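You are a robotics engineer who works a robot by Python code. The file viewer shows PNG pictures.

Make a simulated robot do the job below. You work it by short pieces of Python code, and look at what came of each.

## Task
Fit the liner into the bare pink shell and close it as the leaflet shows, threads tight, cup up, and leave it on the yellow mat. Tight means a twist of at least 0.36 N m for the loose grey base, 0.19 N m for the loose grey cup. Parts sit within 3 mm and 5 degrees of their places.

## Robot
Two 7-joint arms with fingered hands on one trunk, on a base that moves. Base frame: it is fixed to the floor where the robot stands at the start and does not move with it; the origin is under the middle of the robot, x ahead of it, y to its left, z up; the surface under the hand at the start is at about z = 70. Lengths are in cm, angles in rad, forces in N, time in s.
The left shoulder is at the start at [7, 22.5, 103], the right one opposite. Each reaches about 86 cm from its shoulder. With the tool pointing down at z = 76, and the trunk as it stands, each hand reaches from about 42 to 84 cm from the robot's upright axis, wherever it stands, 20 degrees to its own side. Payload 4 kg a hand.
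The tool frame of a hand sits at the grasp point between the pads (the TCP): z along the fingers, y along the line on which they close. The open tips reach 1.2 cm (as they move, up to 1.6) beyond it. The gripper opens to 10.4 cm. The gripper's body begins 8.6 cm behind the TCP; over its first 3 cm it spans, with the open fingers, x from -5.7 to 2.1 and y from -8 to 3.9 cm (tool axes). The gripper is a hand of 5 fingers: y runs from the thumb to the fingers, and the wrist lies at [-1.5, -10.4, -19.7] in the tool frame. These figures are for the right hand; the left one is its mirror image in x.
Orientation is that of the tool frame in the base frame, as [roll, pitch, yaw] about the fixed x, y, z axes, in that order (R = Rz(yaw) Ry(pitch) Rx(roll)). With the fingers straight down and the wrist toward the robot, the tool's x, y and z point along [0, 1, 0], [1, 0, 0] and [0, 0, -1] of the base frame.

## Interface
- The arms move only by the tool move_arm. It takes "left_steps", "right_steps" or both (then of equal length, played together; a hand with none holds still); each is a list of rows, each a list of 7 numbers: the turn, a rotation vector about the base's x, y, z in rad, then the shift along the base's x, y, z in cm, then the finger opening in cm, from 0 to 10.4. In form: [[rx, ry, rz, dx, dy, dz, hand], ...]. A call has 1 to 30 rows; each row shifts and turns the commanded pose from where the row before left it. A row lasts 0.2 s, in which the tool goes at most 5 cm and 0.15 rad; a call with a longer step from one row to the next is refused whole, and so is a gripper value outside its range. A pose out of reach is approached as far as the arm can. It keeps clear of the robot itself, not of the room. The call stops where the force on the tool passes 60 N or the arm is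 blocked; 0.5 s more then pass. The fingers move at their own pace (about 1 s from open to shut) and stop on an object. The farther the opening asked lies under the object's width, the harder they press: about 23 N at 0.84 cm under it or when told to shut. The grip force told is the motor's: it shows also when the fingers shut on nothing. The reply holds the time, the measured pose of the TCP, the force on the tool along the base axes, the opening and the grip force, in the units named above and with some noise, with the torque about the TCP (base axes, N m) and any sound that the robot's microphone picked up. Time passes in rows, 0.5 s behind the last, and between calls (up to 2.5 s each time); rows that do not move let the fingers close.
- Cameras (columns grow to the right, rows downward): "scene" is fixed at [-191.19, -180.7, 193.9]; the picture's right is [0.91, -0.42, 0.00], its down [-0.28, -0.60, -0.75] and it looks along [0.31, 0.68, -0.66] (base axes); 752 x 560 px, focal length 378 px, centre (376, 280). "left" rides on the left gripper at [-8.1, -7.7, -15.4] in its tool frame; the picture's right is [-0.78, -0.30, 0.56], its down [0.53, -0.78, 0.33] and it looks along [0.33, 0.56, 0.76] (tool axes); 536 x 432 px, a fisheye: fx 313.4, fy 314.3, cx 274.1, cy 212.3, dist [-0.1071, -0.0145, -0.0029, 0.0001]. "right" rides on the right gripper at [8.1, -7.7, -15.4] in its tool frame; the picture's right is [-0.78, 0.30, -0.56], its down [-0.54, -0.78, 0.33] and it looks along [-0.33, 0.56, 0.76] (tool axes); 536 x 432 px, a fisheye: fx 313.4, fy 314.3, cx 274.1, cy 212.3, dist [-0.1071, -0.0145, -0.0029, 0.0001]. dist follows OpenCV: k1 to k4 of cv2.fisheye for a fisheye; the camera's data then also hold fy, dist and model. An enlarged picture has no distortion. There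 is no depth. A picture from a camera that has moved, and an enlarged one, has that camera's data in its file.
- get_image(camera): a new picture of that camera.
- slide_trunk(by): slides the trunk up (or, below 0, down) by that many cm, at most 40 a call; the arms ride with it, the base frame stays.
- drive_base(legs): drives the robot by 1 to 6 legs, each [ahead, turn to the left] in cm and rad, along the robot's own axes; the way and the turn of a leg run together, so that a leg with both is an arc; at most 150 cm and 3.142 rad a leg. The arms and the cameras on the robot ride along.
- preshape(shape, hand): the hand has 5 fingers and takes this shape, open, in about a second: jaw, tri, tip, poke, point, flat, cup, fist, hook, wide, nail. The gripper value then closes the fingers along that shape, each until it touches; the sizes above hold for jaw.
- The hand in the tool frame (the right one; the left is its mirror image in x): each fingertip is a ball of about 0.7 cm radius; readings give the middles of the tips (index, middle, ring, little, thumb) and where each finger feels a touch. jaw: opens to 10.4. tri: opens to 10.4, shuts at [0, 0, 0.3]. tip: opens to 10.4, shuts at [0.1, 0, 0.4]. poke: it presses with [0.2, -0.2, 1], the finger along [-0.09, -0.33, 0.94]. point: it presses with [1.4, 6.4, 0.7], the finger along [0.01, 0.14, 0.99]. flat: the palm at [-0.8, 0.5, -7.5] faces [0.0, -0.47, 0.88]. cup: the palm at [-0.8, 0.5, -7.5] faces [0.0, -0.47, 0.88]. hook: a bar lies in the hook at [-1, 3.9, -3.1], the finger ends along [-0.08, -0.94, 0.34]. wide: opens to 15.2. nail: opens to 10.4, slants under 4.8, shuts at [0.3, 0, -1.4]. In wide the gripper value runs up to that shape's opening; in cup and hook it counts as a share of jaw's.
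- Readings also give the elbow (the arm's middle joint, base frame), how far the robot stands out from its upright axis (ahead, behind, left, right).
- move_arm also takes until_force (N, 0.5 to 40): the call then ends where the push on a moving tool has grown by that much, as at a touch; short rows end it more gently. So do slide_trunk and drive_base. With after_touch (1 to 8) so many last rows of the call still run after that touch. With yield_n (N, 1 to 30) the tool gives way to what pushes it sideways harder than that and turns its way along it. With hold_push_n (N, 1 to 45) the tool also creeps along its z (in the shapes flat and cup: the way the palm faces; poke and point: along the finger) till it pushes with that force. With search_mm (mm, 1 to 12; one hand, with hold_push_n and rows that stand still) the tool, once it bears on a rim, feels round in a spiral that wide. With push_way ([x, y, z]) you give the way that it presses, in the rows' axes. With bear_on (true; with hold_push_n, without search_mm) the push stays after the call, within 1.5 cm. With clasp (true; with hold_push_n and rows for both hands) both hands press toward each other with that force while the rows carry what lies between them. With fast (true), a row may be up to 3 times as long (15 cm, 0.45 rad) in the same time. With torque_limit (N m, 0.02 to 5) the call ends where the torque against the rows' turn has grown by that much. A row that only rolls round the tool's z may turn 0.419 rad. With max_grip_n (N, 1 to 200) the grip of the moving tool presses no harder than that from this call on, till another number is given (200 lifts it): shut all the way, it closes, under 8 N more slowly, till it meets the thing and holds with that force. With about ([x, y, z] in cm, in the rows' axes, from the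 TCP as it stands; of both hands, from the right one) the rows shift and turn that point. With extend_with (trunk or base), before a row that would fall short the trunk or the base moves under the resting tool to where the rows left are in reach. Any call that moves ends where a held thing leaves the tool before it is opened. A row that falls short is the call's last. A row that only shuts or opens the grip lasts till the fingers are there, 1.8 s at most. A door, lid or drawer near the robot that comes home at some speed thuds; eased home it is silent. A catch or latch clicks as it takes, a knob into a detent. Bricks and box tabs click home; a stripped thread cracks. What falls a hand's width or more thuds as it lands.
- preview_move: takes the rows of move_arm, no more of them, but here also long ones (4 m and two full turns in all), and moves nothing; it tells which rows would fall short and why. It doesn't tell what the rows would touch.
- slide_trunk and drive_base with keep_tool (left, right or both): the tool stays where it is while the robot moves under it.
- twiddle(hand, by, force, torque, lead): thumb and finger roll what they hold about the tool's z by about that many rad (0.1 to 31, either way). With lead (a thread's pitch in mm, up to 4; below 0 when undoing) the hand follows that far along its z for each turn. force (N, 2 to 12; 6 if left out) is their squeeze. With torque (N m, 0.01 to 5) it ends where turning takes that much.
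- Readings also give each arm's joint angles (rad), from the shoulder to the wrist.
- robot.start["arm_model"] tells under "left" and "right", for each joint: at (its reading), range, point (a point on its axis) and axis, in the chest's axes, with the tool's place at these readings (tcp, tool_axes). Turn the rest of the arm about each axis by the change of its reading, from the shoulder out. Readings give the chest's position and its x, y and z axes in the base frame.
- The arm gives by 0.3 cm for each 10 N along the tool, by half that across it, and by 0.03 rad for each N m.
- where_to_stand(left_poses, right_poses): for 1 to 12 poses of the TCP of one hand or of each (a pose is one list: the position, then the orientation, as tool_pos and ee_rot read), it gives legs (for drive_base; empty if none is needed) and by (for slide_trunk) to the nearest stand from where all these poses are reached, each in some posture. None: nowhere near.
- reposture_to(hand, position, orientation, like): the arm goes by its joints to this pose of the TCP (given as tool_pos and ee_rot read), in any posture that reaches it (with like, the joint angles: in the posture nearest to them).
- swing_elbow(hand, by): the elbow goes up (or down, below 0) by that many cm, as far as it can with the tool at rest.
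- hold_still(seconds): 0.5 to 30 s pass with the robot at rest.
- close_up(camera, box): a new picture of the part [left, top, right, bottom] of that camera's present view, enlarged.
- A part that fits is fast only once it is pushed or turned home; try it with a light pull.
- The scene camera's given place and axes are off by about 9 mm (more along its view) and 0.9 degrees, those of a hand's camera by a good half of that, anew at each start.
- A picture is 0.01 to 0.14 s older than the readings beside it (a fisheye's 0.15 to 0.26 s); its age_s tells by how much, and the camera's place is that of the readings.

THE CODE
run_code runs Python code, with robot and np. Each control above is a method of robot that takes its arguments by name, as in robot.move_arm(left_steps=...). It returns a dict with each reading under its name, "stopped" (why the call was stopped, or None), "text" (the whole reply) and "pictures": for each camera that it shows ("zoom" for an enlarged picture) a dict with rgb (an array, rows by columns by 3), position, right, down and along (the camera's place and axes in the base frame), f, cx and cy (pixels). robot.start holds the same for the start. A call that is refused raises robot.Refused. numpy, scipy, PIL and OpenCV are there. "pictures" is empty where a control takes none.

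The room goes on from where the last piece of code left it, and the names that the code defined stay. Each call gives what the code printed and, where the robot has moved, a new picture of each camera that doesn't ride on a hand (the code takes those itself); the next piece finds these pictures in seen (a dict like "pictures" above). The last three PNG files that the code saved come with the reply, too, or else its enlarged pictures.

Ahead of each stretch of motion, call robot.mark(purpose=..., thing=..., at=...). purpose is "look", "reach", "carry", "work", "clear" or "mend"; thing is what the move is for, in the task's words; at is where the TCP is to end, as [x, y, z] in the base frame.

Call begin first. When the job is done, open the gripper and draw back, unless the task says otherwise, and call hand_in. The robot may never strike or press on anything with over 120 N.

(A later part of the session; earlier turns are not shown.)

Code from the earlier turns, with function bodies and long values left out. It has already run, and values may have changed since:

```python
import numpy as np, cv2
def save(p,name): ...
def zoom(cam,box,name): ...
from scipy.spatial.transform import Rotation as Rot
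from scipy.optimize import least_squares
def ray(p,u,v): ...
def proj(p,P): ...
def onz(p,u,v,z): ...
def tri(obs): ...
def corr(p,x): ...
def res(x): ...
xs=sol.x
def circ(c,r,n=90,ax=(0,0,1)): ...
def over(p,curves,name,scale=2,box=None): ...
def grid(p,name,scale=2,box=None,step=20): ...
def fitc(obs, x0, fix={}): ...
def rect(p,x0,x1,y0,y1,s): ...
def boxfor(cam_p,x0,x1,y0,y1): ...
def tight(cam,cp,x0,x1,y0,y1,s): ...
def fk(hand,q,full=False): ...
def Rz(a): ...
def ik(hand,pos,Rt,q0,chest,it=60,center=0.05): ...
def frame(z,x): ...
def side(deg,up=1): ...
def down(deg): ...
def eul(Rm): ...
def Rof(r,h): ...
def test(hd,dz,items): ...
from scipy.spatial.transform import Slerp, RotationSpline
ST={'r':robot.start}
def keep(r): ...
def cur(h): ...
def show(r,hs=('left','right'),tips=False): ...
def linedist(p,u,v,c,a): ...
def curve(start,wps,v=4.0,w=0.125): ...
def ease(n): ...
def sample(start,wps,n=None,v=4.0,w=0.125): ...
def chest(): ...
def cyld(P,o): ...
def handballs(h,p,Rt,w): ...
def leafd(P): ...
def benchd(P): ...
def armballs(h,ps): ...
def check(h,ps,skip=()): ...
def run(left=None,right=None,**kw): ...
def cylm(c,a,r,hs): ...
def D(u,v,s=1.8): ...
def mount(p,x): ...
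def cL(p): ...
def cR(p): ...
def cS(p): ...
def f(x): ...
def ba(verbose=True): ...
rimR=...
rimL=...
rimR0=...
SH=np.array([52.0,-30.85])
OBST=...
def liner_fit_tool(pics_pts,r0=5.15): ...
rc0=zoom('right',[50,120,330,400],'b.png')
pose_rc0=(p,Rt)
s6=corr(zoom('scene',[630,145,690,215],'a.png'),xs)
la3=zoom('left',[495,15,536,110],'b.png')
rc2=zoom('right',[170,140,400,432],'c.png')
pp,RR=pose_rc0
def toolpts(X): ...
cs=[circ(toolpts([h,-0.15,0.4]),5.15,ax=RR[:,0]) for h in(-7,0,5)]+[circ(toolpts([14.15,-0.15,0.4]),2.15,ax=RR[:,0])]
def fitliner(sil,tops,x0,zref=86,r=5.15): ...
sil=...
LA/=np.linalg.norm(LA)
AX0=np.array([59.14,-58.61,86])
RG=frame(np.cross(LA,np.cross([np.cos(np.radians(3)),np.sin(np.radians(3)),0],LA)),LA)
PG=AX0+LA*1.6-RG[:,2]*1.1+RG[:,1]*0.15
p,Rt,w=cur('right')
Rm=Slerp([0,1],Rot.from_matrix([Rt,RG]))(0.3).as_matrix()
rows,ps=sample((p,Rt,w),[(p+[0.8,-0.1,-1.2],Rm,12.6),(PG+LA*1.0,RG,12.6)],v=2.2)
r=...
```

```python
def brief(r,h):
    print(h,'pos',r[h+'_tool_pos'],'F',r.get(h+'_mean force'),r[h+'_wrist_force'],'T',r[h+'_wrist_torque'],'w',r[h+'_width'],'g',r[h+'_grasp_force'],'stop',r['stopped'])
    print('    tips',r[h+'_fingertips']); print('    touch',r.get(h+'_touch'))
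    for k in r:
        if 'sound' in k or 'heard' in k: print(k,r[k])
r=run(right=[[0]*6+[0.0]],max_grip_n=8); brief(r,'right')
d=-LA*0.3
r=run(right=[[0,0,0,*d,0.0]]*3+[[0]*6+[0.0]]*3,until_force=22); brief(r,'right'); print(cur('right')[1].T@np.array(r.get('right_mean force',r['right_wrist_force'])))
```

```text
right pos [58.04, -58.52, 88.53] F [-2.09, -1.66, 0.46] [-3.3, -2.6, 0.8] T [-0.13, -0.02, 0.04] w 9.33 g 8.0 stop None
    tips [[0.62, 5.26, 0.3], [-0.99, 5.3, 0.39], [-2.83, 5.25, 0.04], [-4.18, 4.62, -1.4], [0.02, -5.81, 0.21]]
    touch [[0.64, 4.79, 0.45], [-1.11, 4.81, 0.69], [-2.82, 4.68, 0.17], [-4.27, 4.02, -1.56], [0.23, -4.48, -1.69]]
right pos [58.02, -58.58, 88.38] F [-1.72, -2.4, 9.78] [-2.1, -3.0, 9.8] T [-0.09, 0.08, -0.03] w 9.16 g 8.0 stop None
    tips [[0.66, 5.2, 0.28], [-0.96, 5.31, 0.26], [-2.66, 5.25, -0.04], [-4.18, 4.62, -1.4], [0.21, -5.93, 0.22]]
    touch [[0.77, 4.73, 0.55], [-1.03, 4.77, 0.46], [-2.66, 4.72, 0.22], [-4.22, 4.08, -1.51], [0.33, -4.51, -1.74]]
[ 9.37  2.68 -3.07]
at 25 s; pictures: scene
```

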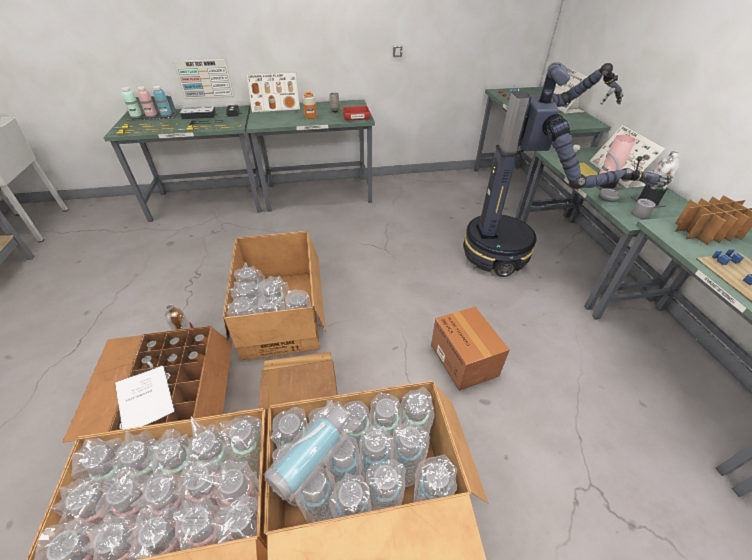

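```python
robot.mark(purpose='carry',thing='liner',at=[52,-30.9,105])
d=LA*0.3
r=run(right=[[0,0,0,*d,0.0]]*2+[[0]*6+[0.0]]*2,max_grip_n=200); brief(r,'right')
p,Rt,w=cur('right')
def rot_between(a,b):
    a=np.array(a,float)/np.linalg.norm(a);b=np.array(b,float)/np.linalg.norm(b);c=np.cross(a,b);n=np.linalg.norm(c)
    return Rot.from_rotvec(c/n*np.arctan2(n,a@b)).as_matrix() if n>1e-9 else np.eye(3)
Q=rot_between(Rt[:,0],[0,0,1]); piv=np.array([57.75,-59.05,75.3])
p1=piv+Q@(p-piv)+[0.15,0.1,1.8]
rows,ps=sample((p,Rt,0),[(p1,Q@Rt,0)],v=0.7)
if r['right_grasp_force']>12:
    r=run(right=rows+[[0]*7]*3,until_force=18); brief(r,'right')
    rd1=zoom('right',[50,120,330,400],'b.png'); pose_rd1=cur('right')[:2]
```

```text
right pos [57.99, -58.65, 88.4] F [-4.43, -0.27, 3.84] [-3.3, -1.4, 4.3] T [0.01, 0.2, -0.1] w 9.11 g 23.4 stop None
    tips [[0.62, 5.14, 0.27], [-1.11, 5.17, 0.36], [-2.66, 5.25, -0.04], [-4.13, 4.64, -1.44], [0.01, -5.61, 0.31]]
    touch [[0.58, 4.64, 0.4], [-1.07, 4.79, 0.64], [-2.77, 4.74, 0.17], [-4.26, 4.09, -1.78], [0.05, -4.47, -1.7]]
right pos [56.71, -58.86, 90.05] F [-0.19, 0.09, -4.03] [0.5, -0.8, -3.9] T [-0.1, 0.02, 0.02] w 9.09 g 23.0 stop None
    tips [[0.53, 5.06, 0.38], [-1.15, 5.13, 0.38], [-2.84, 5.06, 0.08], [-4.23, 4.65, -1.35], [-0.07, -5.61, 0.34]]
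    touch [[0.46, 4.58, 0.5], [-1.13, 4.59, 0.56], [-2.8, 4.49, 0.14], [-4.23, 3.98, -1.55], [-0.09, -5.14, 0.38]]
0.98 times; it has an f, cx and cy of its own (536, 536, 3)
at 29 s; pictures: scene, b.png
```

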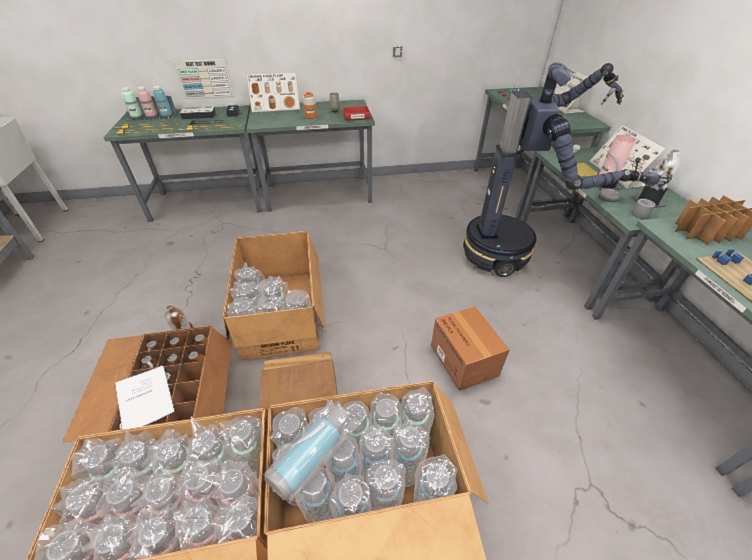

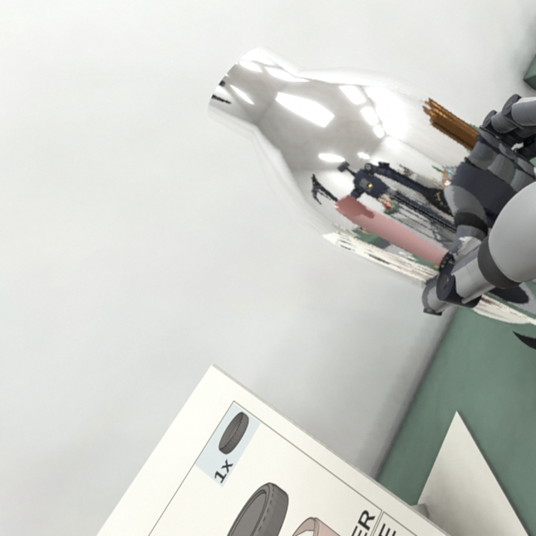

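```python
rd2=zoom('right',[50,120,330,400],'b.png')
a=cv2.cvtColor(rd1['rgb'].astype(np.uint8),cv2.COLOR_RGB2GRAY).astype(np.float32); b=cv2.cvtColor(rd2['rgb'].astype(np.uint8),cv2.COLOR_RGB2GRAY).astype(np.float32)
print(cv2.phaseCorrelate(a[40:200,190:400],b[40:200,190:400]))
def tpts(pose,X): return pose[0]+np.array(X,float)@pose[1].T
pose=cur('right')[:2]
rd3=zoom('right',[50,120,250,320],'c.png')
over(cR(rd3),[circ(tpts(pose,[h,-0.28,0.85]),5.15,ax=pose[1][:,0]) for h in(0,5)]+[circ(tpts(pose,[13.9,-0.28,0.85]),2.15,ax=pose[1][:,0])],'c.png',1.8)
la4=zoom('left',[495,10,536,110],'a.png')
over(cL(la4),[circ(tpts(pose,[h,-0.28,0.85]),5.15,ax=pose[1][:,0]) for h in(-8,0,5)]+[circ(tpts(pose,[13.9,-0.28,0.85]),2.15,ax=pose[1][:,0])],'a.png',1.8)
p,Rt,w=cur('right')
RF=side(-20,-1); LOFF=np.array([0,-0.28,0.85])
PF=np.array([*SH,119.0])-RF@LOFF
def rollpose(hd,ang): return Rot.from_rotvec(np.array([np.cos(np.radians(hd)),np.sin(np.radians(hd)),0])*-np.radians(ang)).as_matrix()@side(hd,1)
wps=[(p+[0,0,11.5],Rt,0),(p+[-0.5,2,18.5],rollpose(0,25),0),([54,-47,116],rollpose(-8,90),0),([52,-36,121],rollpose(-16,150),0),(PF,RF,0)]
rows_flip,ps=sample((p,Rt,0),wps,v=3.2,w=0.125)
check('right',[(a,b,10) for a,b,c in ps],skip=('liner',))
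LB=[(13,2.3),(10,3.5),(6,5.2),(0,5.2),(-7,5.2),(-13,5.2),(-18,0.6)]
for k in('shell','lholder'):
    print(k,[round(float((cyld(np.array([tpts(q,[h,-.28,.85]) for h,_ in LB]),OBST[k])-np.array([x[1] for x in LB])).min()),1) for q in ps])
print(len(rows_flip)); print(robot.preview_move(right_steps=[[*Rot.from_matrix(b[1]@a[1].T).as_rotvec(),*(b[0]-a[0]),0] for a,b in zip(ps[:-1:2],ps[2::2])])['text'])
```

```text
0.98 times; it has an f, cx and cy of its own (536, 536, 3)
((0.01950762077299828, -0.007515397404830537), 0.9828847967916065)
1.72 times; it has an f, cx and cy of its own (536, 536, 3)
1.03 times; it has an f, cx and cy of its own (536, 536, 3)
right 29 rows; clear {'shell': (6.5, 17, 12), 'lholder': (3.6, 0, 7), 'cup': (7.3, 0, 9), 'base': (9.7, 0, 17)} maxerr [0. 0.] q end [ 1.76  0.97 -1.52  2.18  0.38 -0.56 -0.2 ] elb [  7.36 -55.13 116.74]
shell [16.6, 16.6, 16.6, 16.6, 16.6, 16.5, 16.2, 15.8, 15.5, 14.8, 13.9, 13.1, 12.2, 11.3, 10.5, 9.9, 9.3, 9.0, 8.8, 8.7, 8.3, 7.6, 6.9, 6.2, 5.5, 4.6, 3.7, 2.8, 2.0, 1.7]
lholder [-9.2, -7.6, -5.0, -1.6, 1.4, 4.0, 6.7, 9.3, 11.4, 13.4, 15.5, 17.6, 19.8, 22.0, 24.3, 26.7, 29.1, 30.9, 31.9, 32.8, 33.3, 33.8, 34.2, 34.5, 34.5, 33.8, 33.0, 32.3, 31.7, 31.5]
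29
every row is in reach
right fingertips at the last pose, as now bent (base frame): [[53.4, -26.5, 119.1], [53.4, -26.5, 120.7], [53.0, -26.5, 122.4], [51.5, -26.5, 123.8], [49.7, -36.4, 119.1]]
at 29 s; pictures: scene, b.png, c.png, a.png
```

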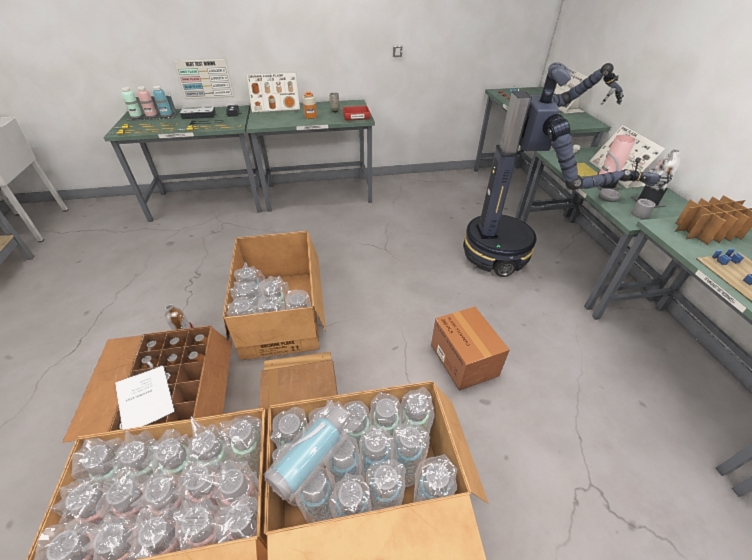

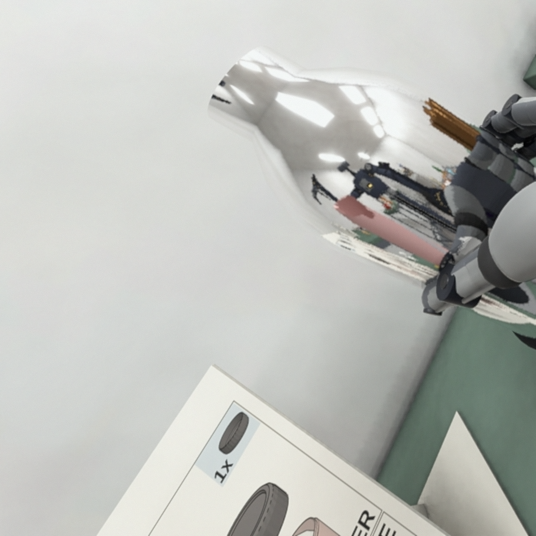

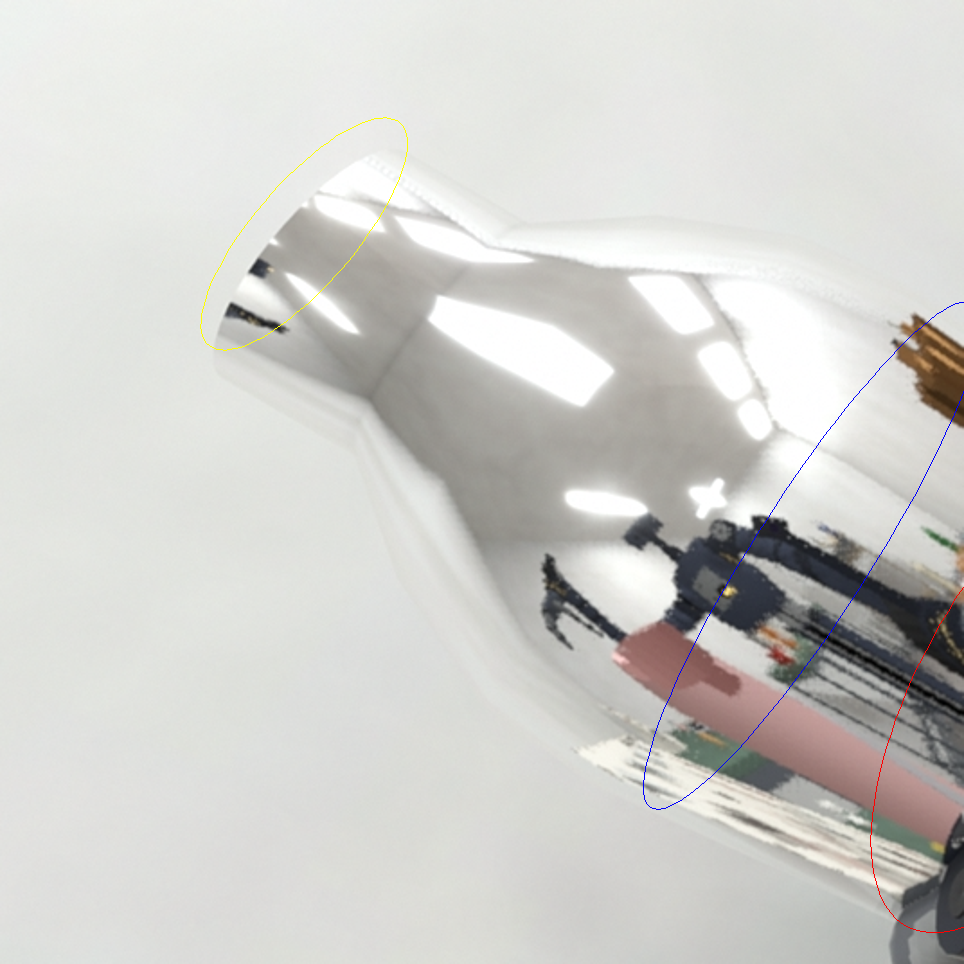

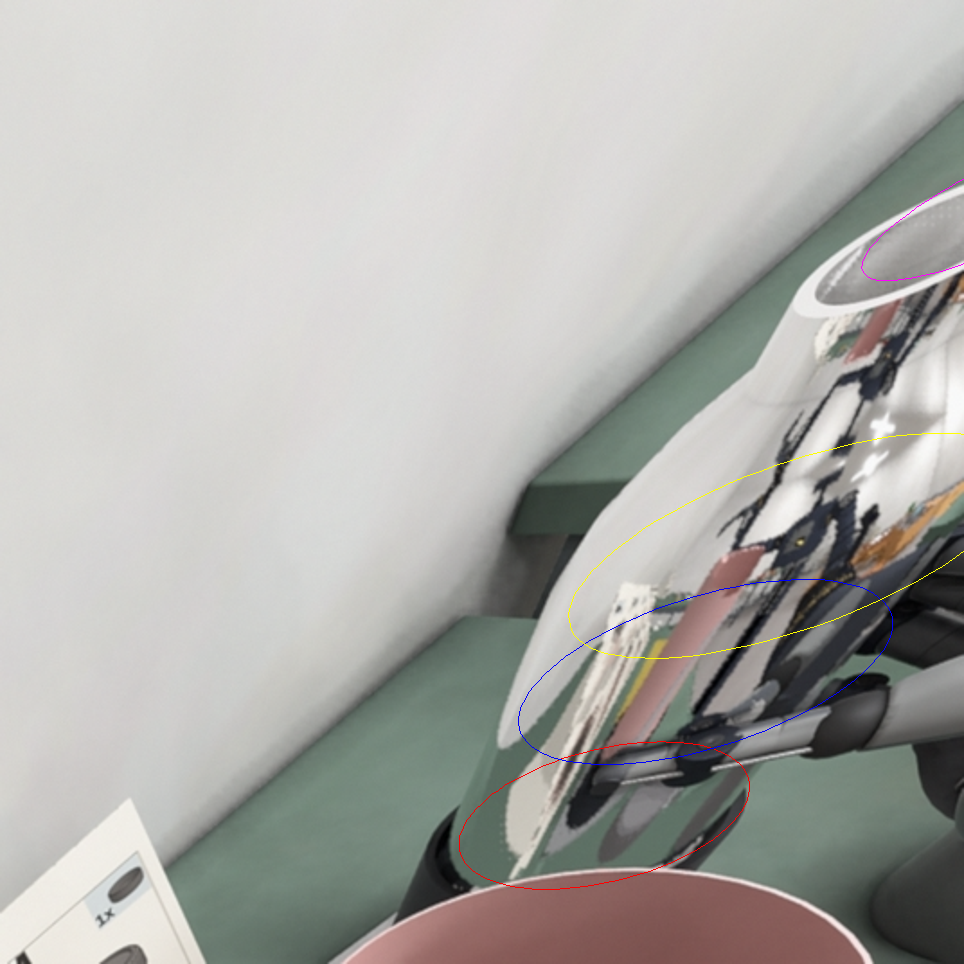

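```python
def shift(p1,p2,box):
    a=cv2.cvtColor(p1['rgb'].astype(np.uint8),cv2.COLOR_RGB2GRAY).astype(np.float32); b=cv2.cvtColor(p2['rgb'].astype(np.uint8),cv2.COLOR_RGB2GRAY).astype(np.float32)
    l,t,r_,b_=box; return cv2.phaseCorrelate(a[t:b_,l:r_],b[t:b_,l:r_])
p,Rt,w=cur('right')
rows,ps=sample((p,Rt,0),[(p+[0,0,11.5],Rt,0)],v=2.6)
r=run(right=rows+[[0]*7]*2); brief(r,'right')
rd4=zoom('right',[50,120,250,320],'c.png'); pose=cur('right')[:2]
over(cR(rd4),[circ(tpts(pose,[h,-0.28,0.85]),5.15,ax=pose[1][:,0]) for h in(0,5)]+[circ(tpts(pose,[13.9,-0.28,0.85]),2.15,ax=pose[1][:,0])],'c.png',1.8)
s7=corr(zoom('scene',[625,115,705,205],'a.png'),xs)
over(cS(s7),[circ(tpts(pose,[h,-0.28,0.85]),5.15,ax=pose[1][:,0]) for h in(-13,0,5)]+[circ(tpts(pose,[13.9,-0.28,0.85]),2.15,ax=pose[1][:,0])],'a.png',1.5)
```

```text
right pos [56.77, -59.14, 101.64] F [-0.02, -0.39, -4.02] [0.0, 0.1, -4.4] T [0.0, 0.06, -0.04] w 9.64 g 22.5 stop None
    tips [[0.53, 5.06, 0.38], [-1.12, 5.04, 0.37], [-2.84, 5.06, 0.08], [-4.23, 4.65, -1.35], [-0.07, -5.61, 0.34]]
    touch [[0.54, 4.55, 0.45], [-1.14, 4.6, 0.58], [-2.82, 4.54, 0.13], [-4.24, 3.95, -1.64], [-0.11, -5.25, 0.47]]
1.72 times; it has an f, cx and cy of its own (536, 536, 3)
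6.22 times; it has an f, cx and cy of its own (560, 752, 3)
at 31 s; pictures: scene, c.png, a.png
```

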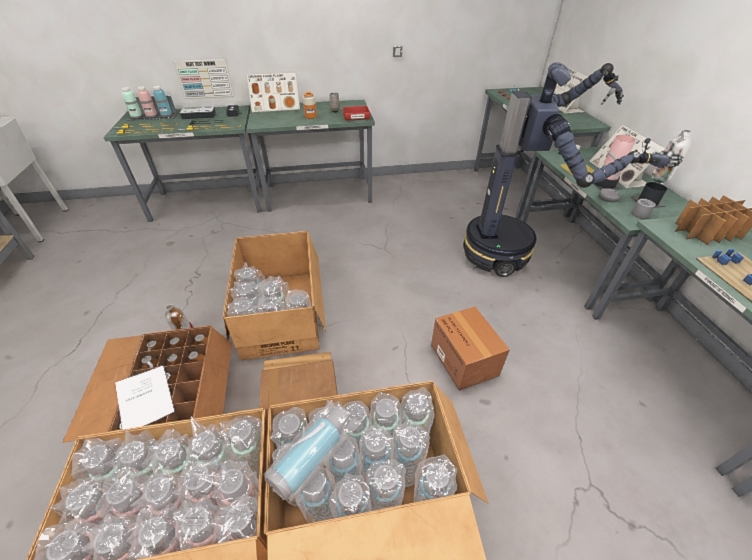

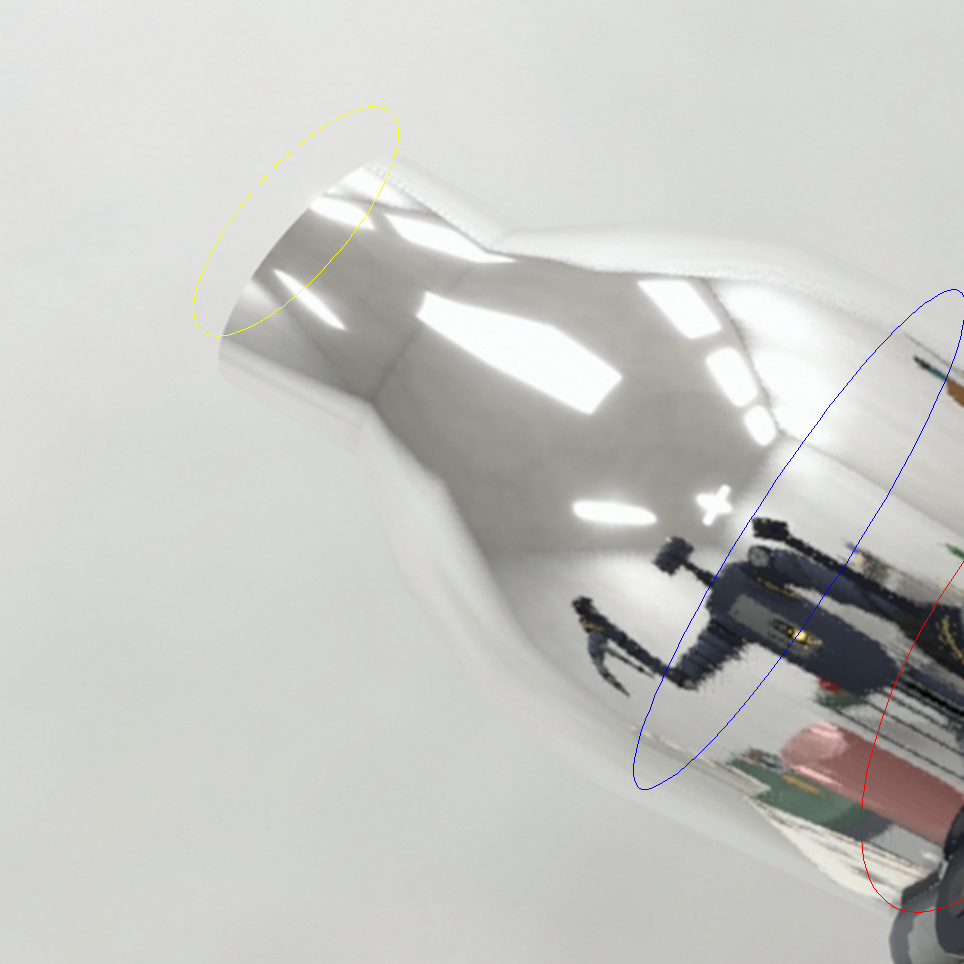

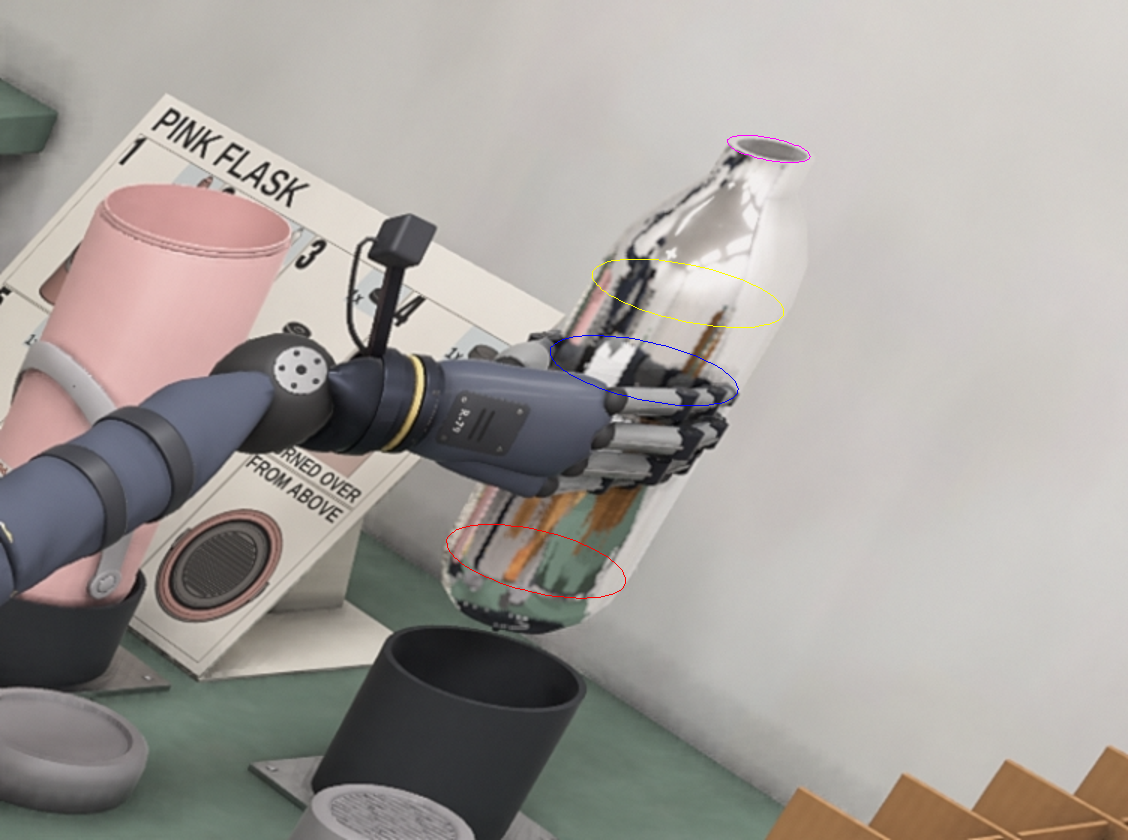

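```python
robot.mark(purpose='carry',thing='liner',at=[float(x) for x in PF])
r=keep(robot.preshape(shape='wide',hand='left'))
p,Rt,w=cur('right')
LOFF=np.array([0,-0.3,1.1]); PF=np.array([*SH,119.0])-RF@LOFF
wps=[(p+[-0.5,2,7],rollpose(0,25),0),([54,-47,116],rollpose(-8,90),0),([52,-36,121],rollpose(-16,150),0),(PF,RF,0)]
rows,ps=sample((p,Rt,0),wps,v=3.2,w=0.128)
lrows,lps=sample(cur('left'),[([52,-9.5,124],down(-55),13.0)],n=len(rows))
print(len(rows))
r=run(left=lrows,right=rows); show(r); brief(r,'right')
rd5=zoom('right',[50,120,250,320],'c.png')
L=robot.get_image(camera='left')['pictures']['left']; save(L,'l.png')
R=robot.get_image(camera='right')['pictures']['right']; save(R,'r.png')
```

```text
25
t 37.8 stopped None
left pos [52.01, -9.56, 123.88] rot [3.133, -0.002, 0.613] F [0.8, 0.5, -0.3] T [0.0, -0.01, -0.01] w 12.98 g 0.0
   q [1.836, 0.513, -0.909, 1.56, 1.484, -1.785, 0.473] elb [46.19, 21.83, 121.69]
right pos [51.14, -30.02, 119.05] rot [-1.546, 1.568, -1.895] F [-0.1, -1.1, -4.4] T [0.02, 0.06, -0.02] w 8.94 g 22.8
   q [2.162, 0.925, -1.979, 2.183, 0.103, -0.51, 0.258] elb [5.96, -53.66, 124.02]
   right_touch [[0.67, 4.54, 0.5], [-0.98, 4.44, 0.63], [-2.73, 4.21, 0.18], None, [-0.09, -5.18, 0.43]]
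   left joints allow a turn about the tool's z of [1.571, -2.269]
   right joints allow a turn about the tool's z of [3.84, -0.698]
right pos [51.14, -30.02, 119.05] F None [-0.1, -1.1, -4.4] T [0.02, 0.06, -0.02] w 8.94 g 22.8 stop None
    tips [[0.71, 4.81, 0.4], [-1.07, 4.88, 0.39], [-2.73, 4.7, -0.11], [-4.32, 4.52, -1.3], [0.01, -5.62, 0.32]]
    touch [[0.67, 4.54, 0.5], [-0.98, 4.44, 0.63], [-2.73, 4.21, 0.18], None, [-0.09, -5.18, 0.43]]
1.72 times; it has an f, cx and cy of its own (536, 536, 3)
at 38 s; pictures: scene, c.png, l.png, r.png
```

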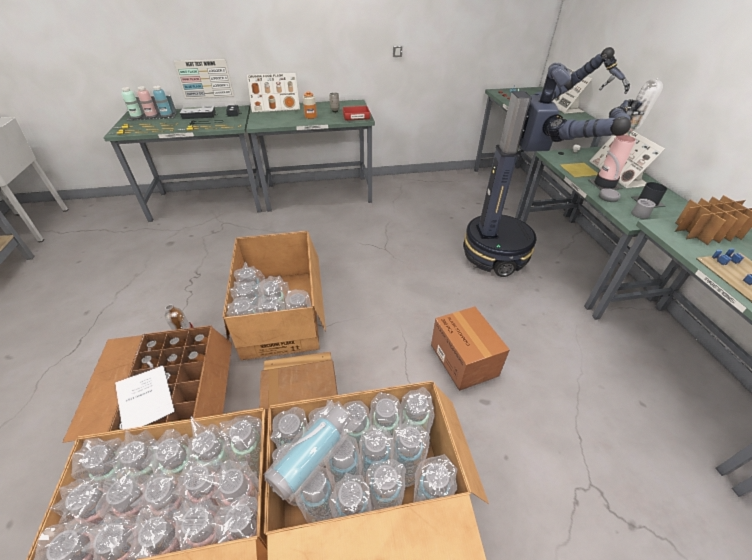

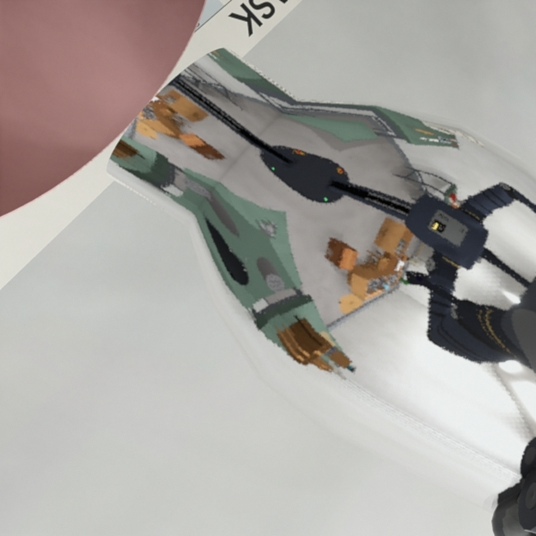

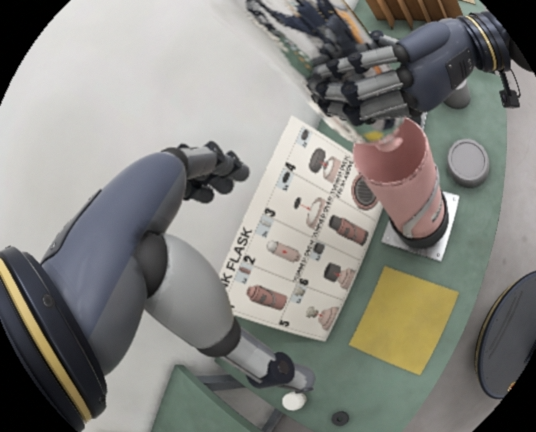

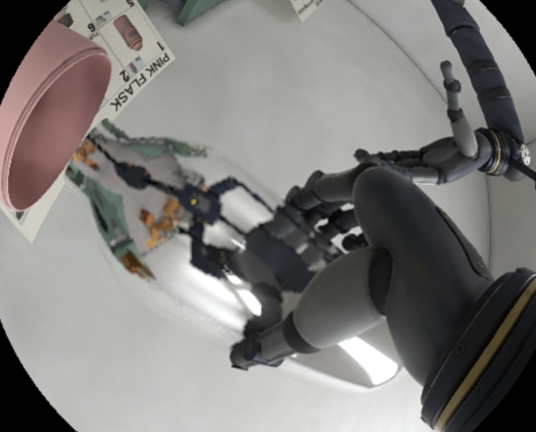

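```python
s8=corr(zoom('scene',[595,70,685,160],'a.png'),xs); grid(s8,'a.png',1.5,step=40)
lb1=zoom('left',[235,0,450,205],'b.png'); grid(lb1,'b.png',1.8,step=40)
re1=zoom('right',[15,30,400,400],'c.png'); grid(re1,'c.png',1.8,step=40)
```

```text
6.22 times; it has an f, cx and cy of its own (560, 752, 3)
1.44 times; it has an f, cx and cy of its own (536, 536, 3)
0.40 times; it has an f, cx and cy of its own (536, 536, 3)
at 38 s; pictures: a.png, b.png, c.png
```

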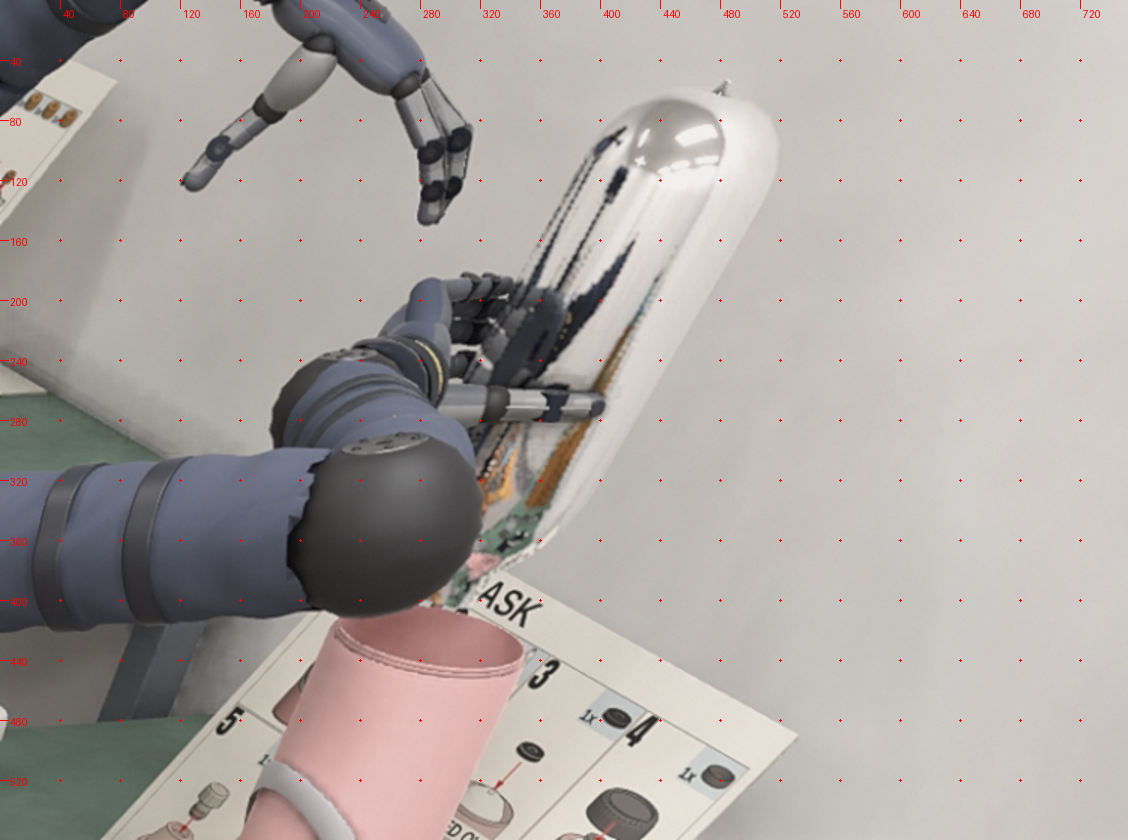

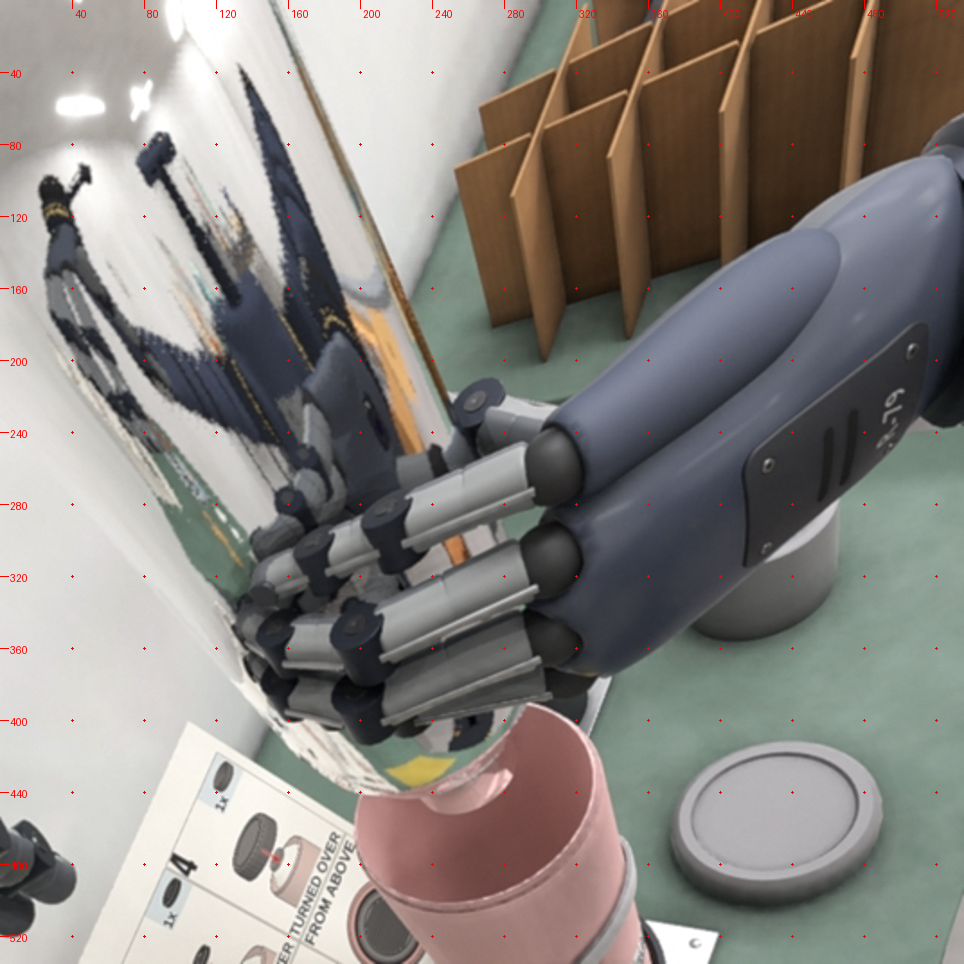

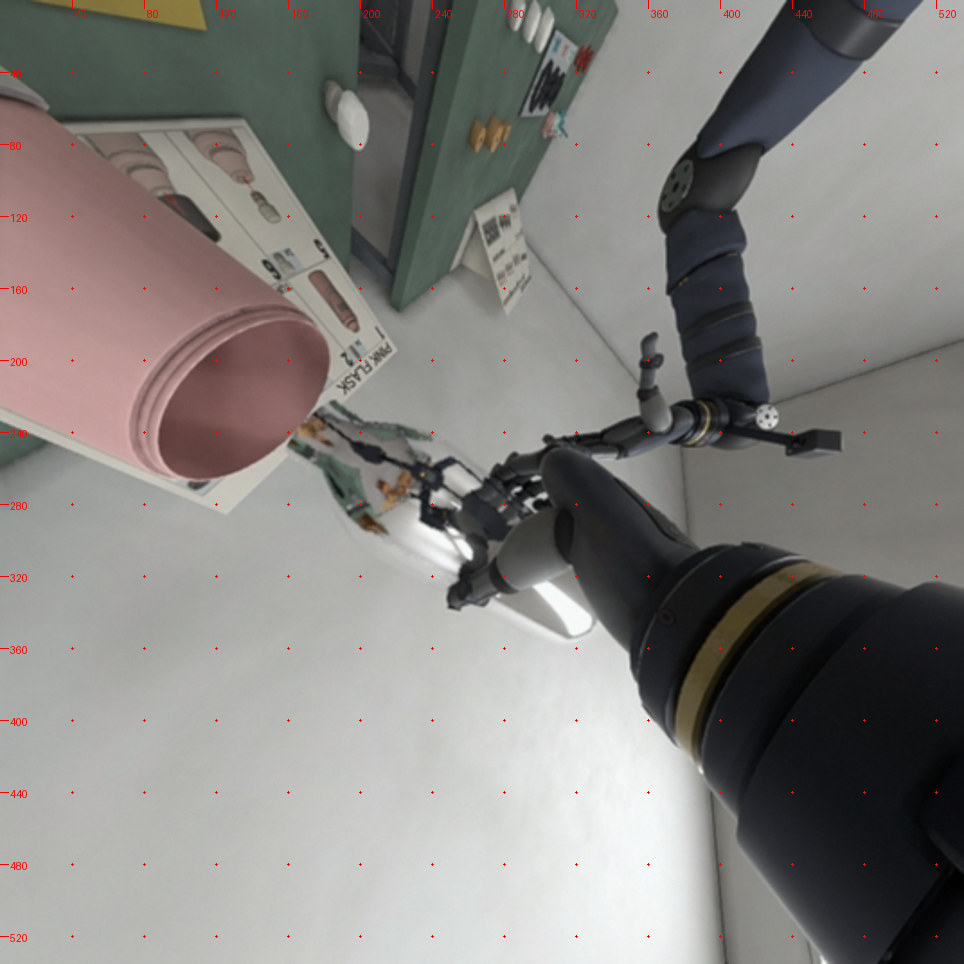

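```python
rimL2=[(cL(lb1),*D(u,v)) for u,v in[(357,825),(380,872),(430,903),(500,893),(570,850),(597,790),(580,735),(530,703)]]
rimR2=[(cR(re1),*D(u,v)) for u,v in[(158,440),(180,385),(230,335),(290,320),(329,355),(310,410),(260,455),(200,479)]]
rimS=[(cS(s8),*D(u,v,1.5)) for u,v in[(335,628),(524,655),(420,666),(450,608),(480,671)]]
for nm,o in(('L',rimL2),('R',rimR2),('S',rimS)): print(nm,fitc(o,[52,-31,102,5.8],{2:101.95}))
print('all',fitc(rimL2+rimR2+rimR+rimL+rimR0,[52,-31,102,5.8])[0])
sil=[(cS(s8),*D(u,v,1.5)) for u,v in[(590,150),(522,278),(770,185),(690,318),(605,460)]]+[(cL(lb1),*D(u,v)) for u,v in[(272,5),(380,245),(450,400),(25,375),(130,530),(240,685)]]+[(cR(rd5),u,v) for u,v in[(470,145),(535,178),(300,410),(490,505)]]
def fitliner2(sil,necks,pips,x0):
    def f(x):
        c=np.array([x[0],x[1],x0[5]]);a=np.array([x[2],x[3],1]);a/=np.linalg.norm(a)
        o=[linedist(p,u,v,c,a)-x[6] for p,u,v in sil]
        for p,u,v in necks: oo,d=ray(p,u,v); o+=list(np.cross(c+a*x[4]-oo,d))
        for p,u,v in pips: oo,d=ray(p,u,v); o+=list(np.cross(c+a*x[5]-oo,d))
        return o+[(x[6]-5.15)*2,(x[5]-x[4]-32.3)*0.1]
    s=least_squares(f,[*x0[:4],-13,19,5.15]); print(np.round(s.x,3).tolist(),s.fun); return s.x
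xl3=fitliner2(sil,[(cR(rd5),164.5,110)],[(cS(s8),*D(728,81,1.5))],[52,-31,0,0,0,119])
a=np.array([xl3[2],xl3[3],1]);a/=np.linalg.norm(a);c=np.array([xl3[0],xl3[1],119])
p,Rt,w=cur('right'); print('axis in tool',Rt.T@a,'pt',Rt.T@(c-p),'neck',c+a*xl3[4],'pip',c+a*xl3[5])
```

```text
L (array([ 51.86, -30.67, 101.95,   5.63]), array([ 0.11, -0.17,  0.08, -0.07,  0.1 ,  0.02, -0.1 ,  0.03]))
R (array([ 52.53, -30.14, 101.95,   5.64]), array([ 0.05, -0.11,  0.01, -0.08,  0.12,  0.05, -0.28,  0.25]))
S (array([ 52.02, -30.27, 101.95,   6.09]), array([-0.15, -0.19,  0.15,  0.13,  0.05]))
all [ 51.87 -30.56 102.25   5.65]
[52.567, -30.933, 0.072, -0.062, -14.207, 17.551, 4.896] [ 0.16  0.06  0.14  0.02 -0.1  -0.42 -0.15  0.1  -0.5  -0.17  0.13 -0.33
  0.23 -0.01 -0.18 -0.02 -0.   -0.06 -0.    0.    0.   -0.51 -0.05]
axis in tool [-1.   -0.04  0.09] pt [ 0.05 -0.37  1.65] neck [ 51.55 -30.05 104.86] pip [ 53.82 -32.02 136.47]
at 38 s; pictures: none, as the robot has not moved
```

```python
SH=np.array([51.95,-30.6]); ZRIM=102.1; OBST['shell']=(SH,6.3,69,102.1); OBST.pop('liner',None)
Q=rot_between(a+np.array([0.006,-0.002,0]),[0,0,1]); R1=Q@Rt; off=Q@(c-p)
P1=np.array([*SH,113.0])-off; P2=np.array([*SH,105.2])-off
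robot.mark(purpose='carry',thing='liner',at=[float(x) for x in P2])
rows,ps=sample((p,Rt,0),[(P1,R1,0)],n=5)
lrows,lps=sample(cur('left'),[([51.5,-14.5,126.5],down(-58),13.0)],n=5)
r=run(left=lrows,right=rows); brief(r,'right')
if not r['stopped']:
    d=(P2-P1)/8
    r=run(right=[[0,0,0,*d,0]]*8,until_force=4); brief(r,'right')
s9=corr(zoom('scene',[595,85,675,165],'a.png'),xs); grid(s9,'a.png',1.5,step=40)
lb2=zoom('left',[235,40,450,260],'b.png'); grid(lb2,'b.png',1.8,step=40)
R=robot.get_image(camera='right')['pictures']['right']; save(R,'r.png')
```

```text
right pos [50.45, -29.59, 112.72] F None [0.0, 0.0, -4.3] T [0.01, 0.11, -0.01] w 8.94 g 23.6 stop None
    tips [[0.71, 4.81, 0.4], [-1.01, 4.86, 0.38], [-2.73, 4.7, -0.11], [-4.32, 4.52, -1.3], [0.01, -5.62, 0.32]]
    touch [[0.66, 4.51, 0.49], [-0.92, 4.4, 0.56], [-2.64, 4.16, 0.1], None, [-0.07, -5.19, 0.46]]
right pos [50.44, -29.63, 104.94] F None [1.0, 0.0, -4.3] T [0.01, 0.06, 0.01] w 8.89 g 22.8 stop None
    tips [[0.64, 4.8, 0.35], [-1.06, 4.81, 0.33], [-2.73, 4.7, -0.11], [-4.32, 4.52, -1.3], [0.01, -5.62, 0.32]]
    touch [[0.62, 4.47, 0.47], [-1.02, 4.38, 0.66], [-2.74, 4.13, 0.26], None, [0.0, -5.18, 0.42]]
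7.00 times; it has an f, cx and cy of its own (560, 752, 3)
1.72 times; it has an f, cx and cy of its own (536, 536, 3)
at 43 s; pictures: scene, a.png, b.png, r.png
```

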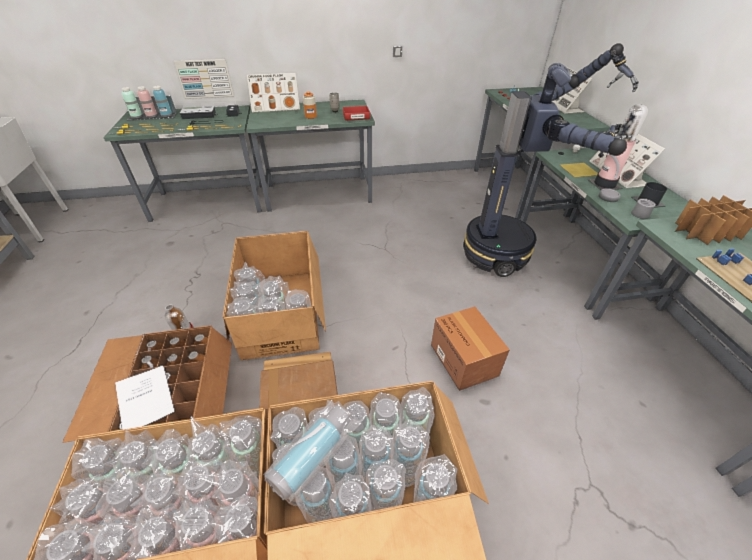

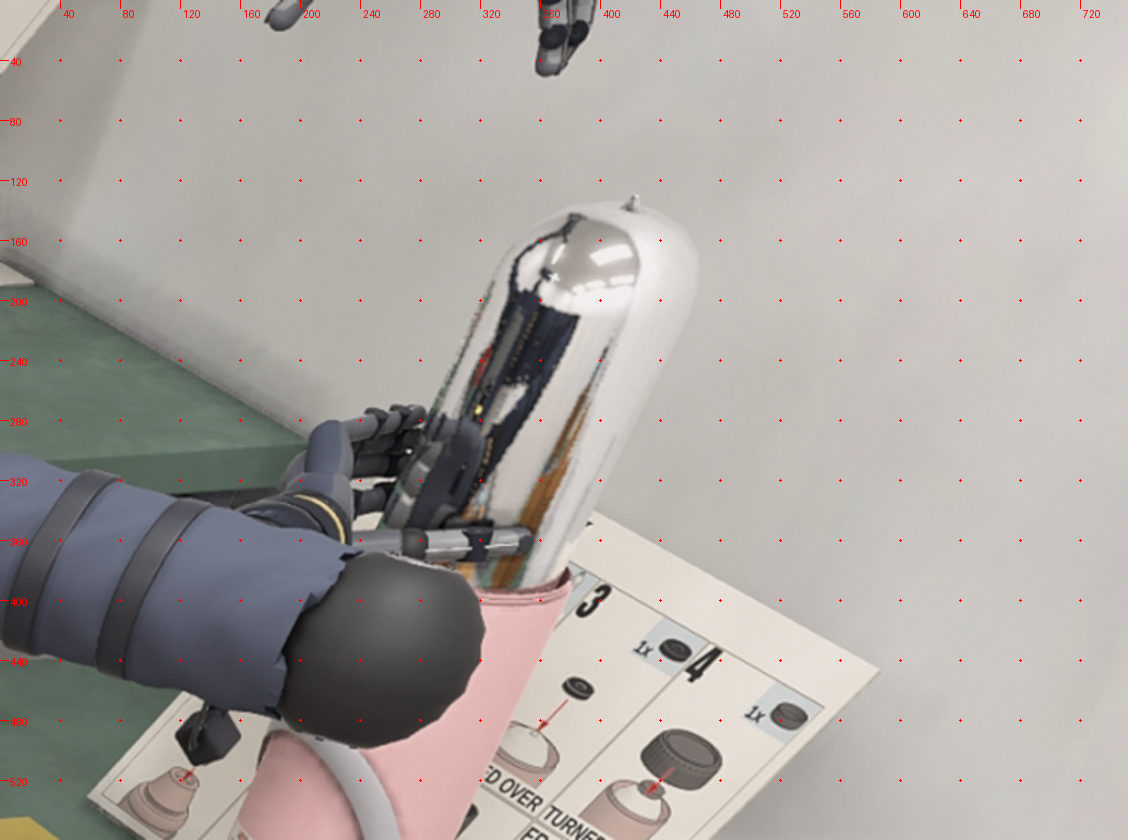

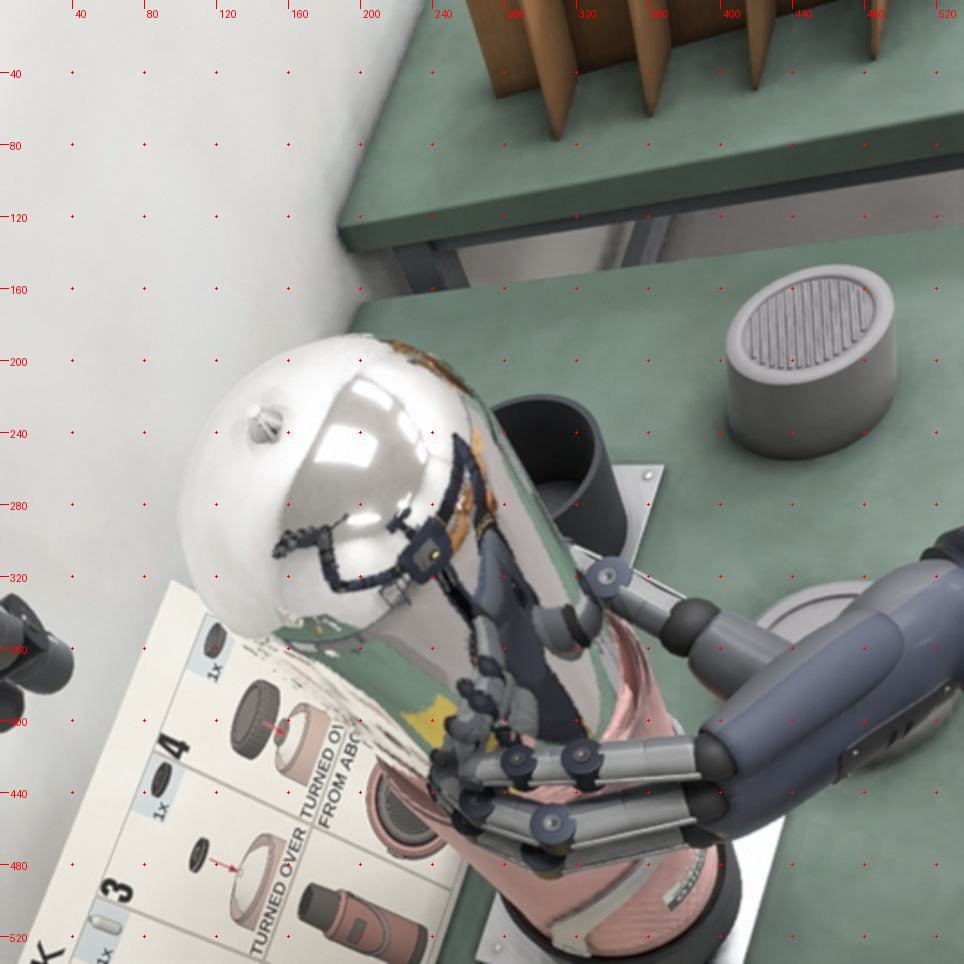

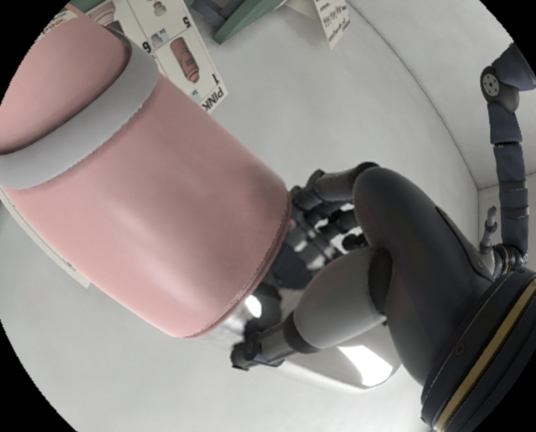

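```python
pip,e=tri([(cS(s9),*D(635,196,1.5)),(cL(lb2),*D(257,413))]); print(pip,e)
pipb,e=tri([(cS(s9),*D(630,208,1.5)),(cL(lb2),*D(265,427))]); print(pipb,e)
def dome(top,a,R_=5.15,H_=4.35): return [circ(top-a*H_*(1-np.sin(t)),R_*np.cos(t),ax=a) for t in np.radians([0,18,36,54,72])]
a=pipb-np.array([*SH,103]); a/=np.linalg.norm(a); print(a)
over(cS(s9),dome(pipb,a)+[circ([*SH,ZRIM],5.7)],'a.png',2.5,box=[240,100,520,420])
over(cL(lb2),dome(pipb,a)+[circ([*SH,ZRIM],5.7)],'b.png',2.2,box=[80,160,420,500])
```

```text
[ 52.83 -30.33 122.69] [0.2, 0.2]
[ 52.89 -30.34 122.04] [0.23, 0.23]
[0.05 0.01 1.  ]
at 43 s; pictures: a.png, b.png
```

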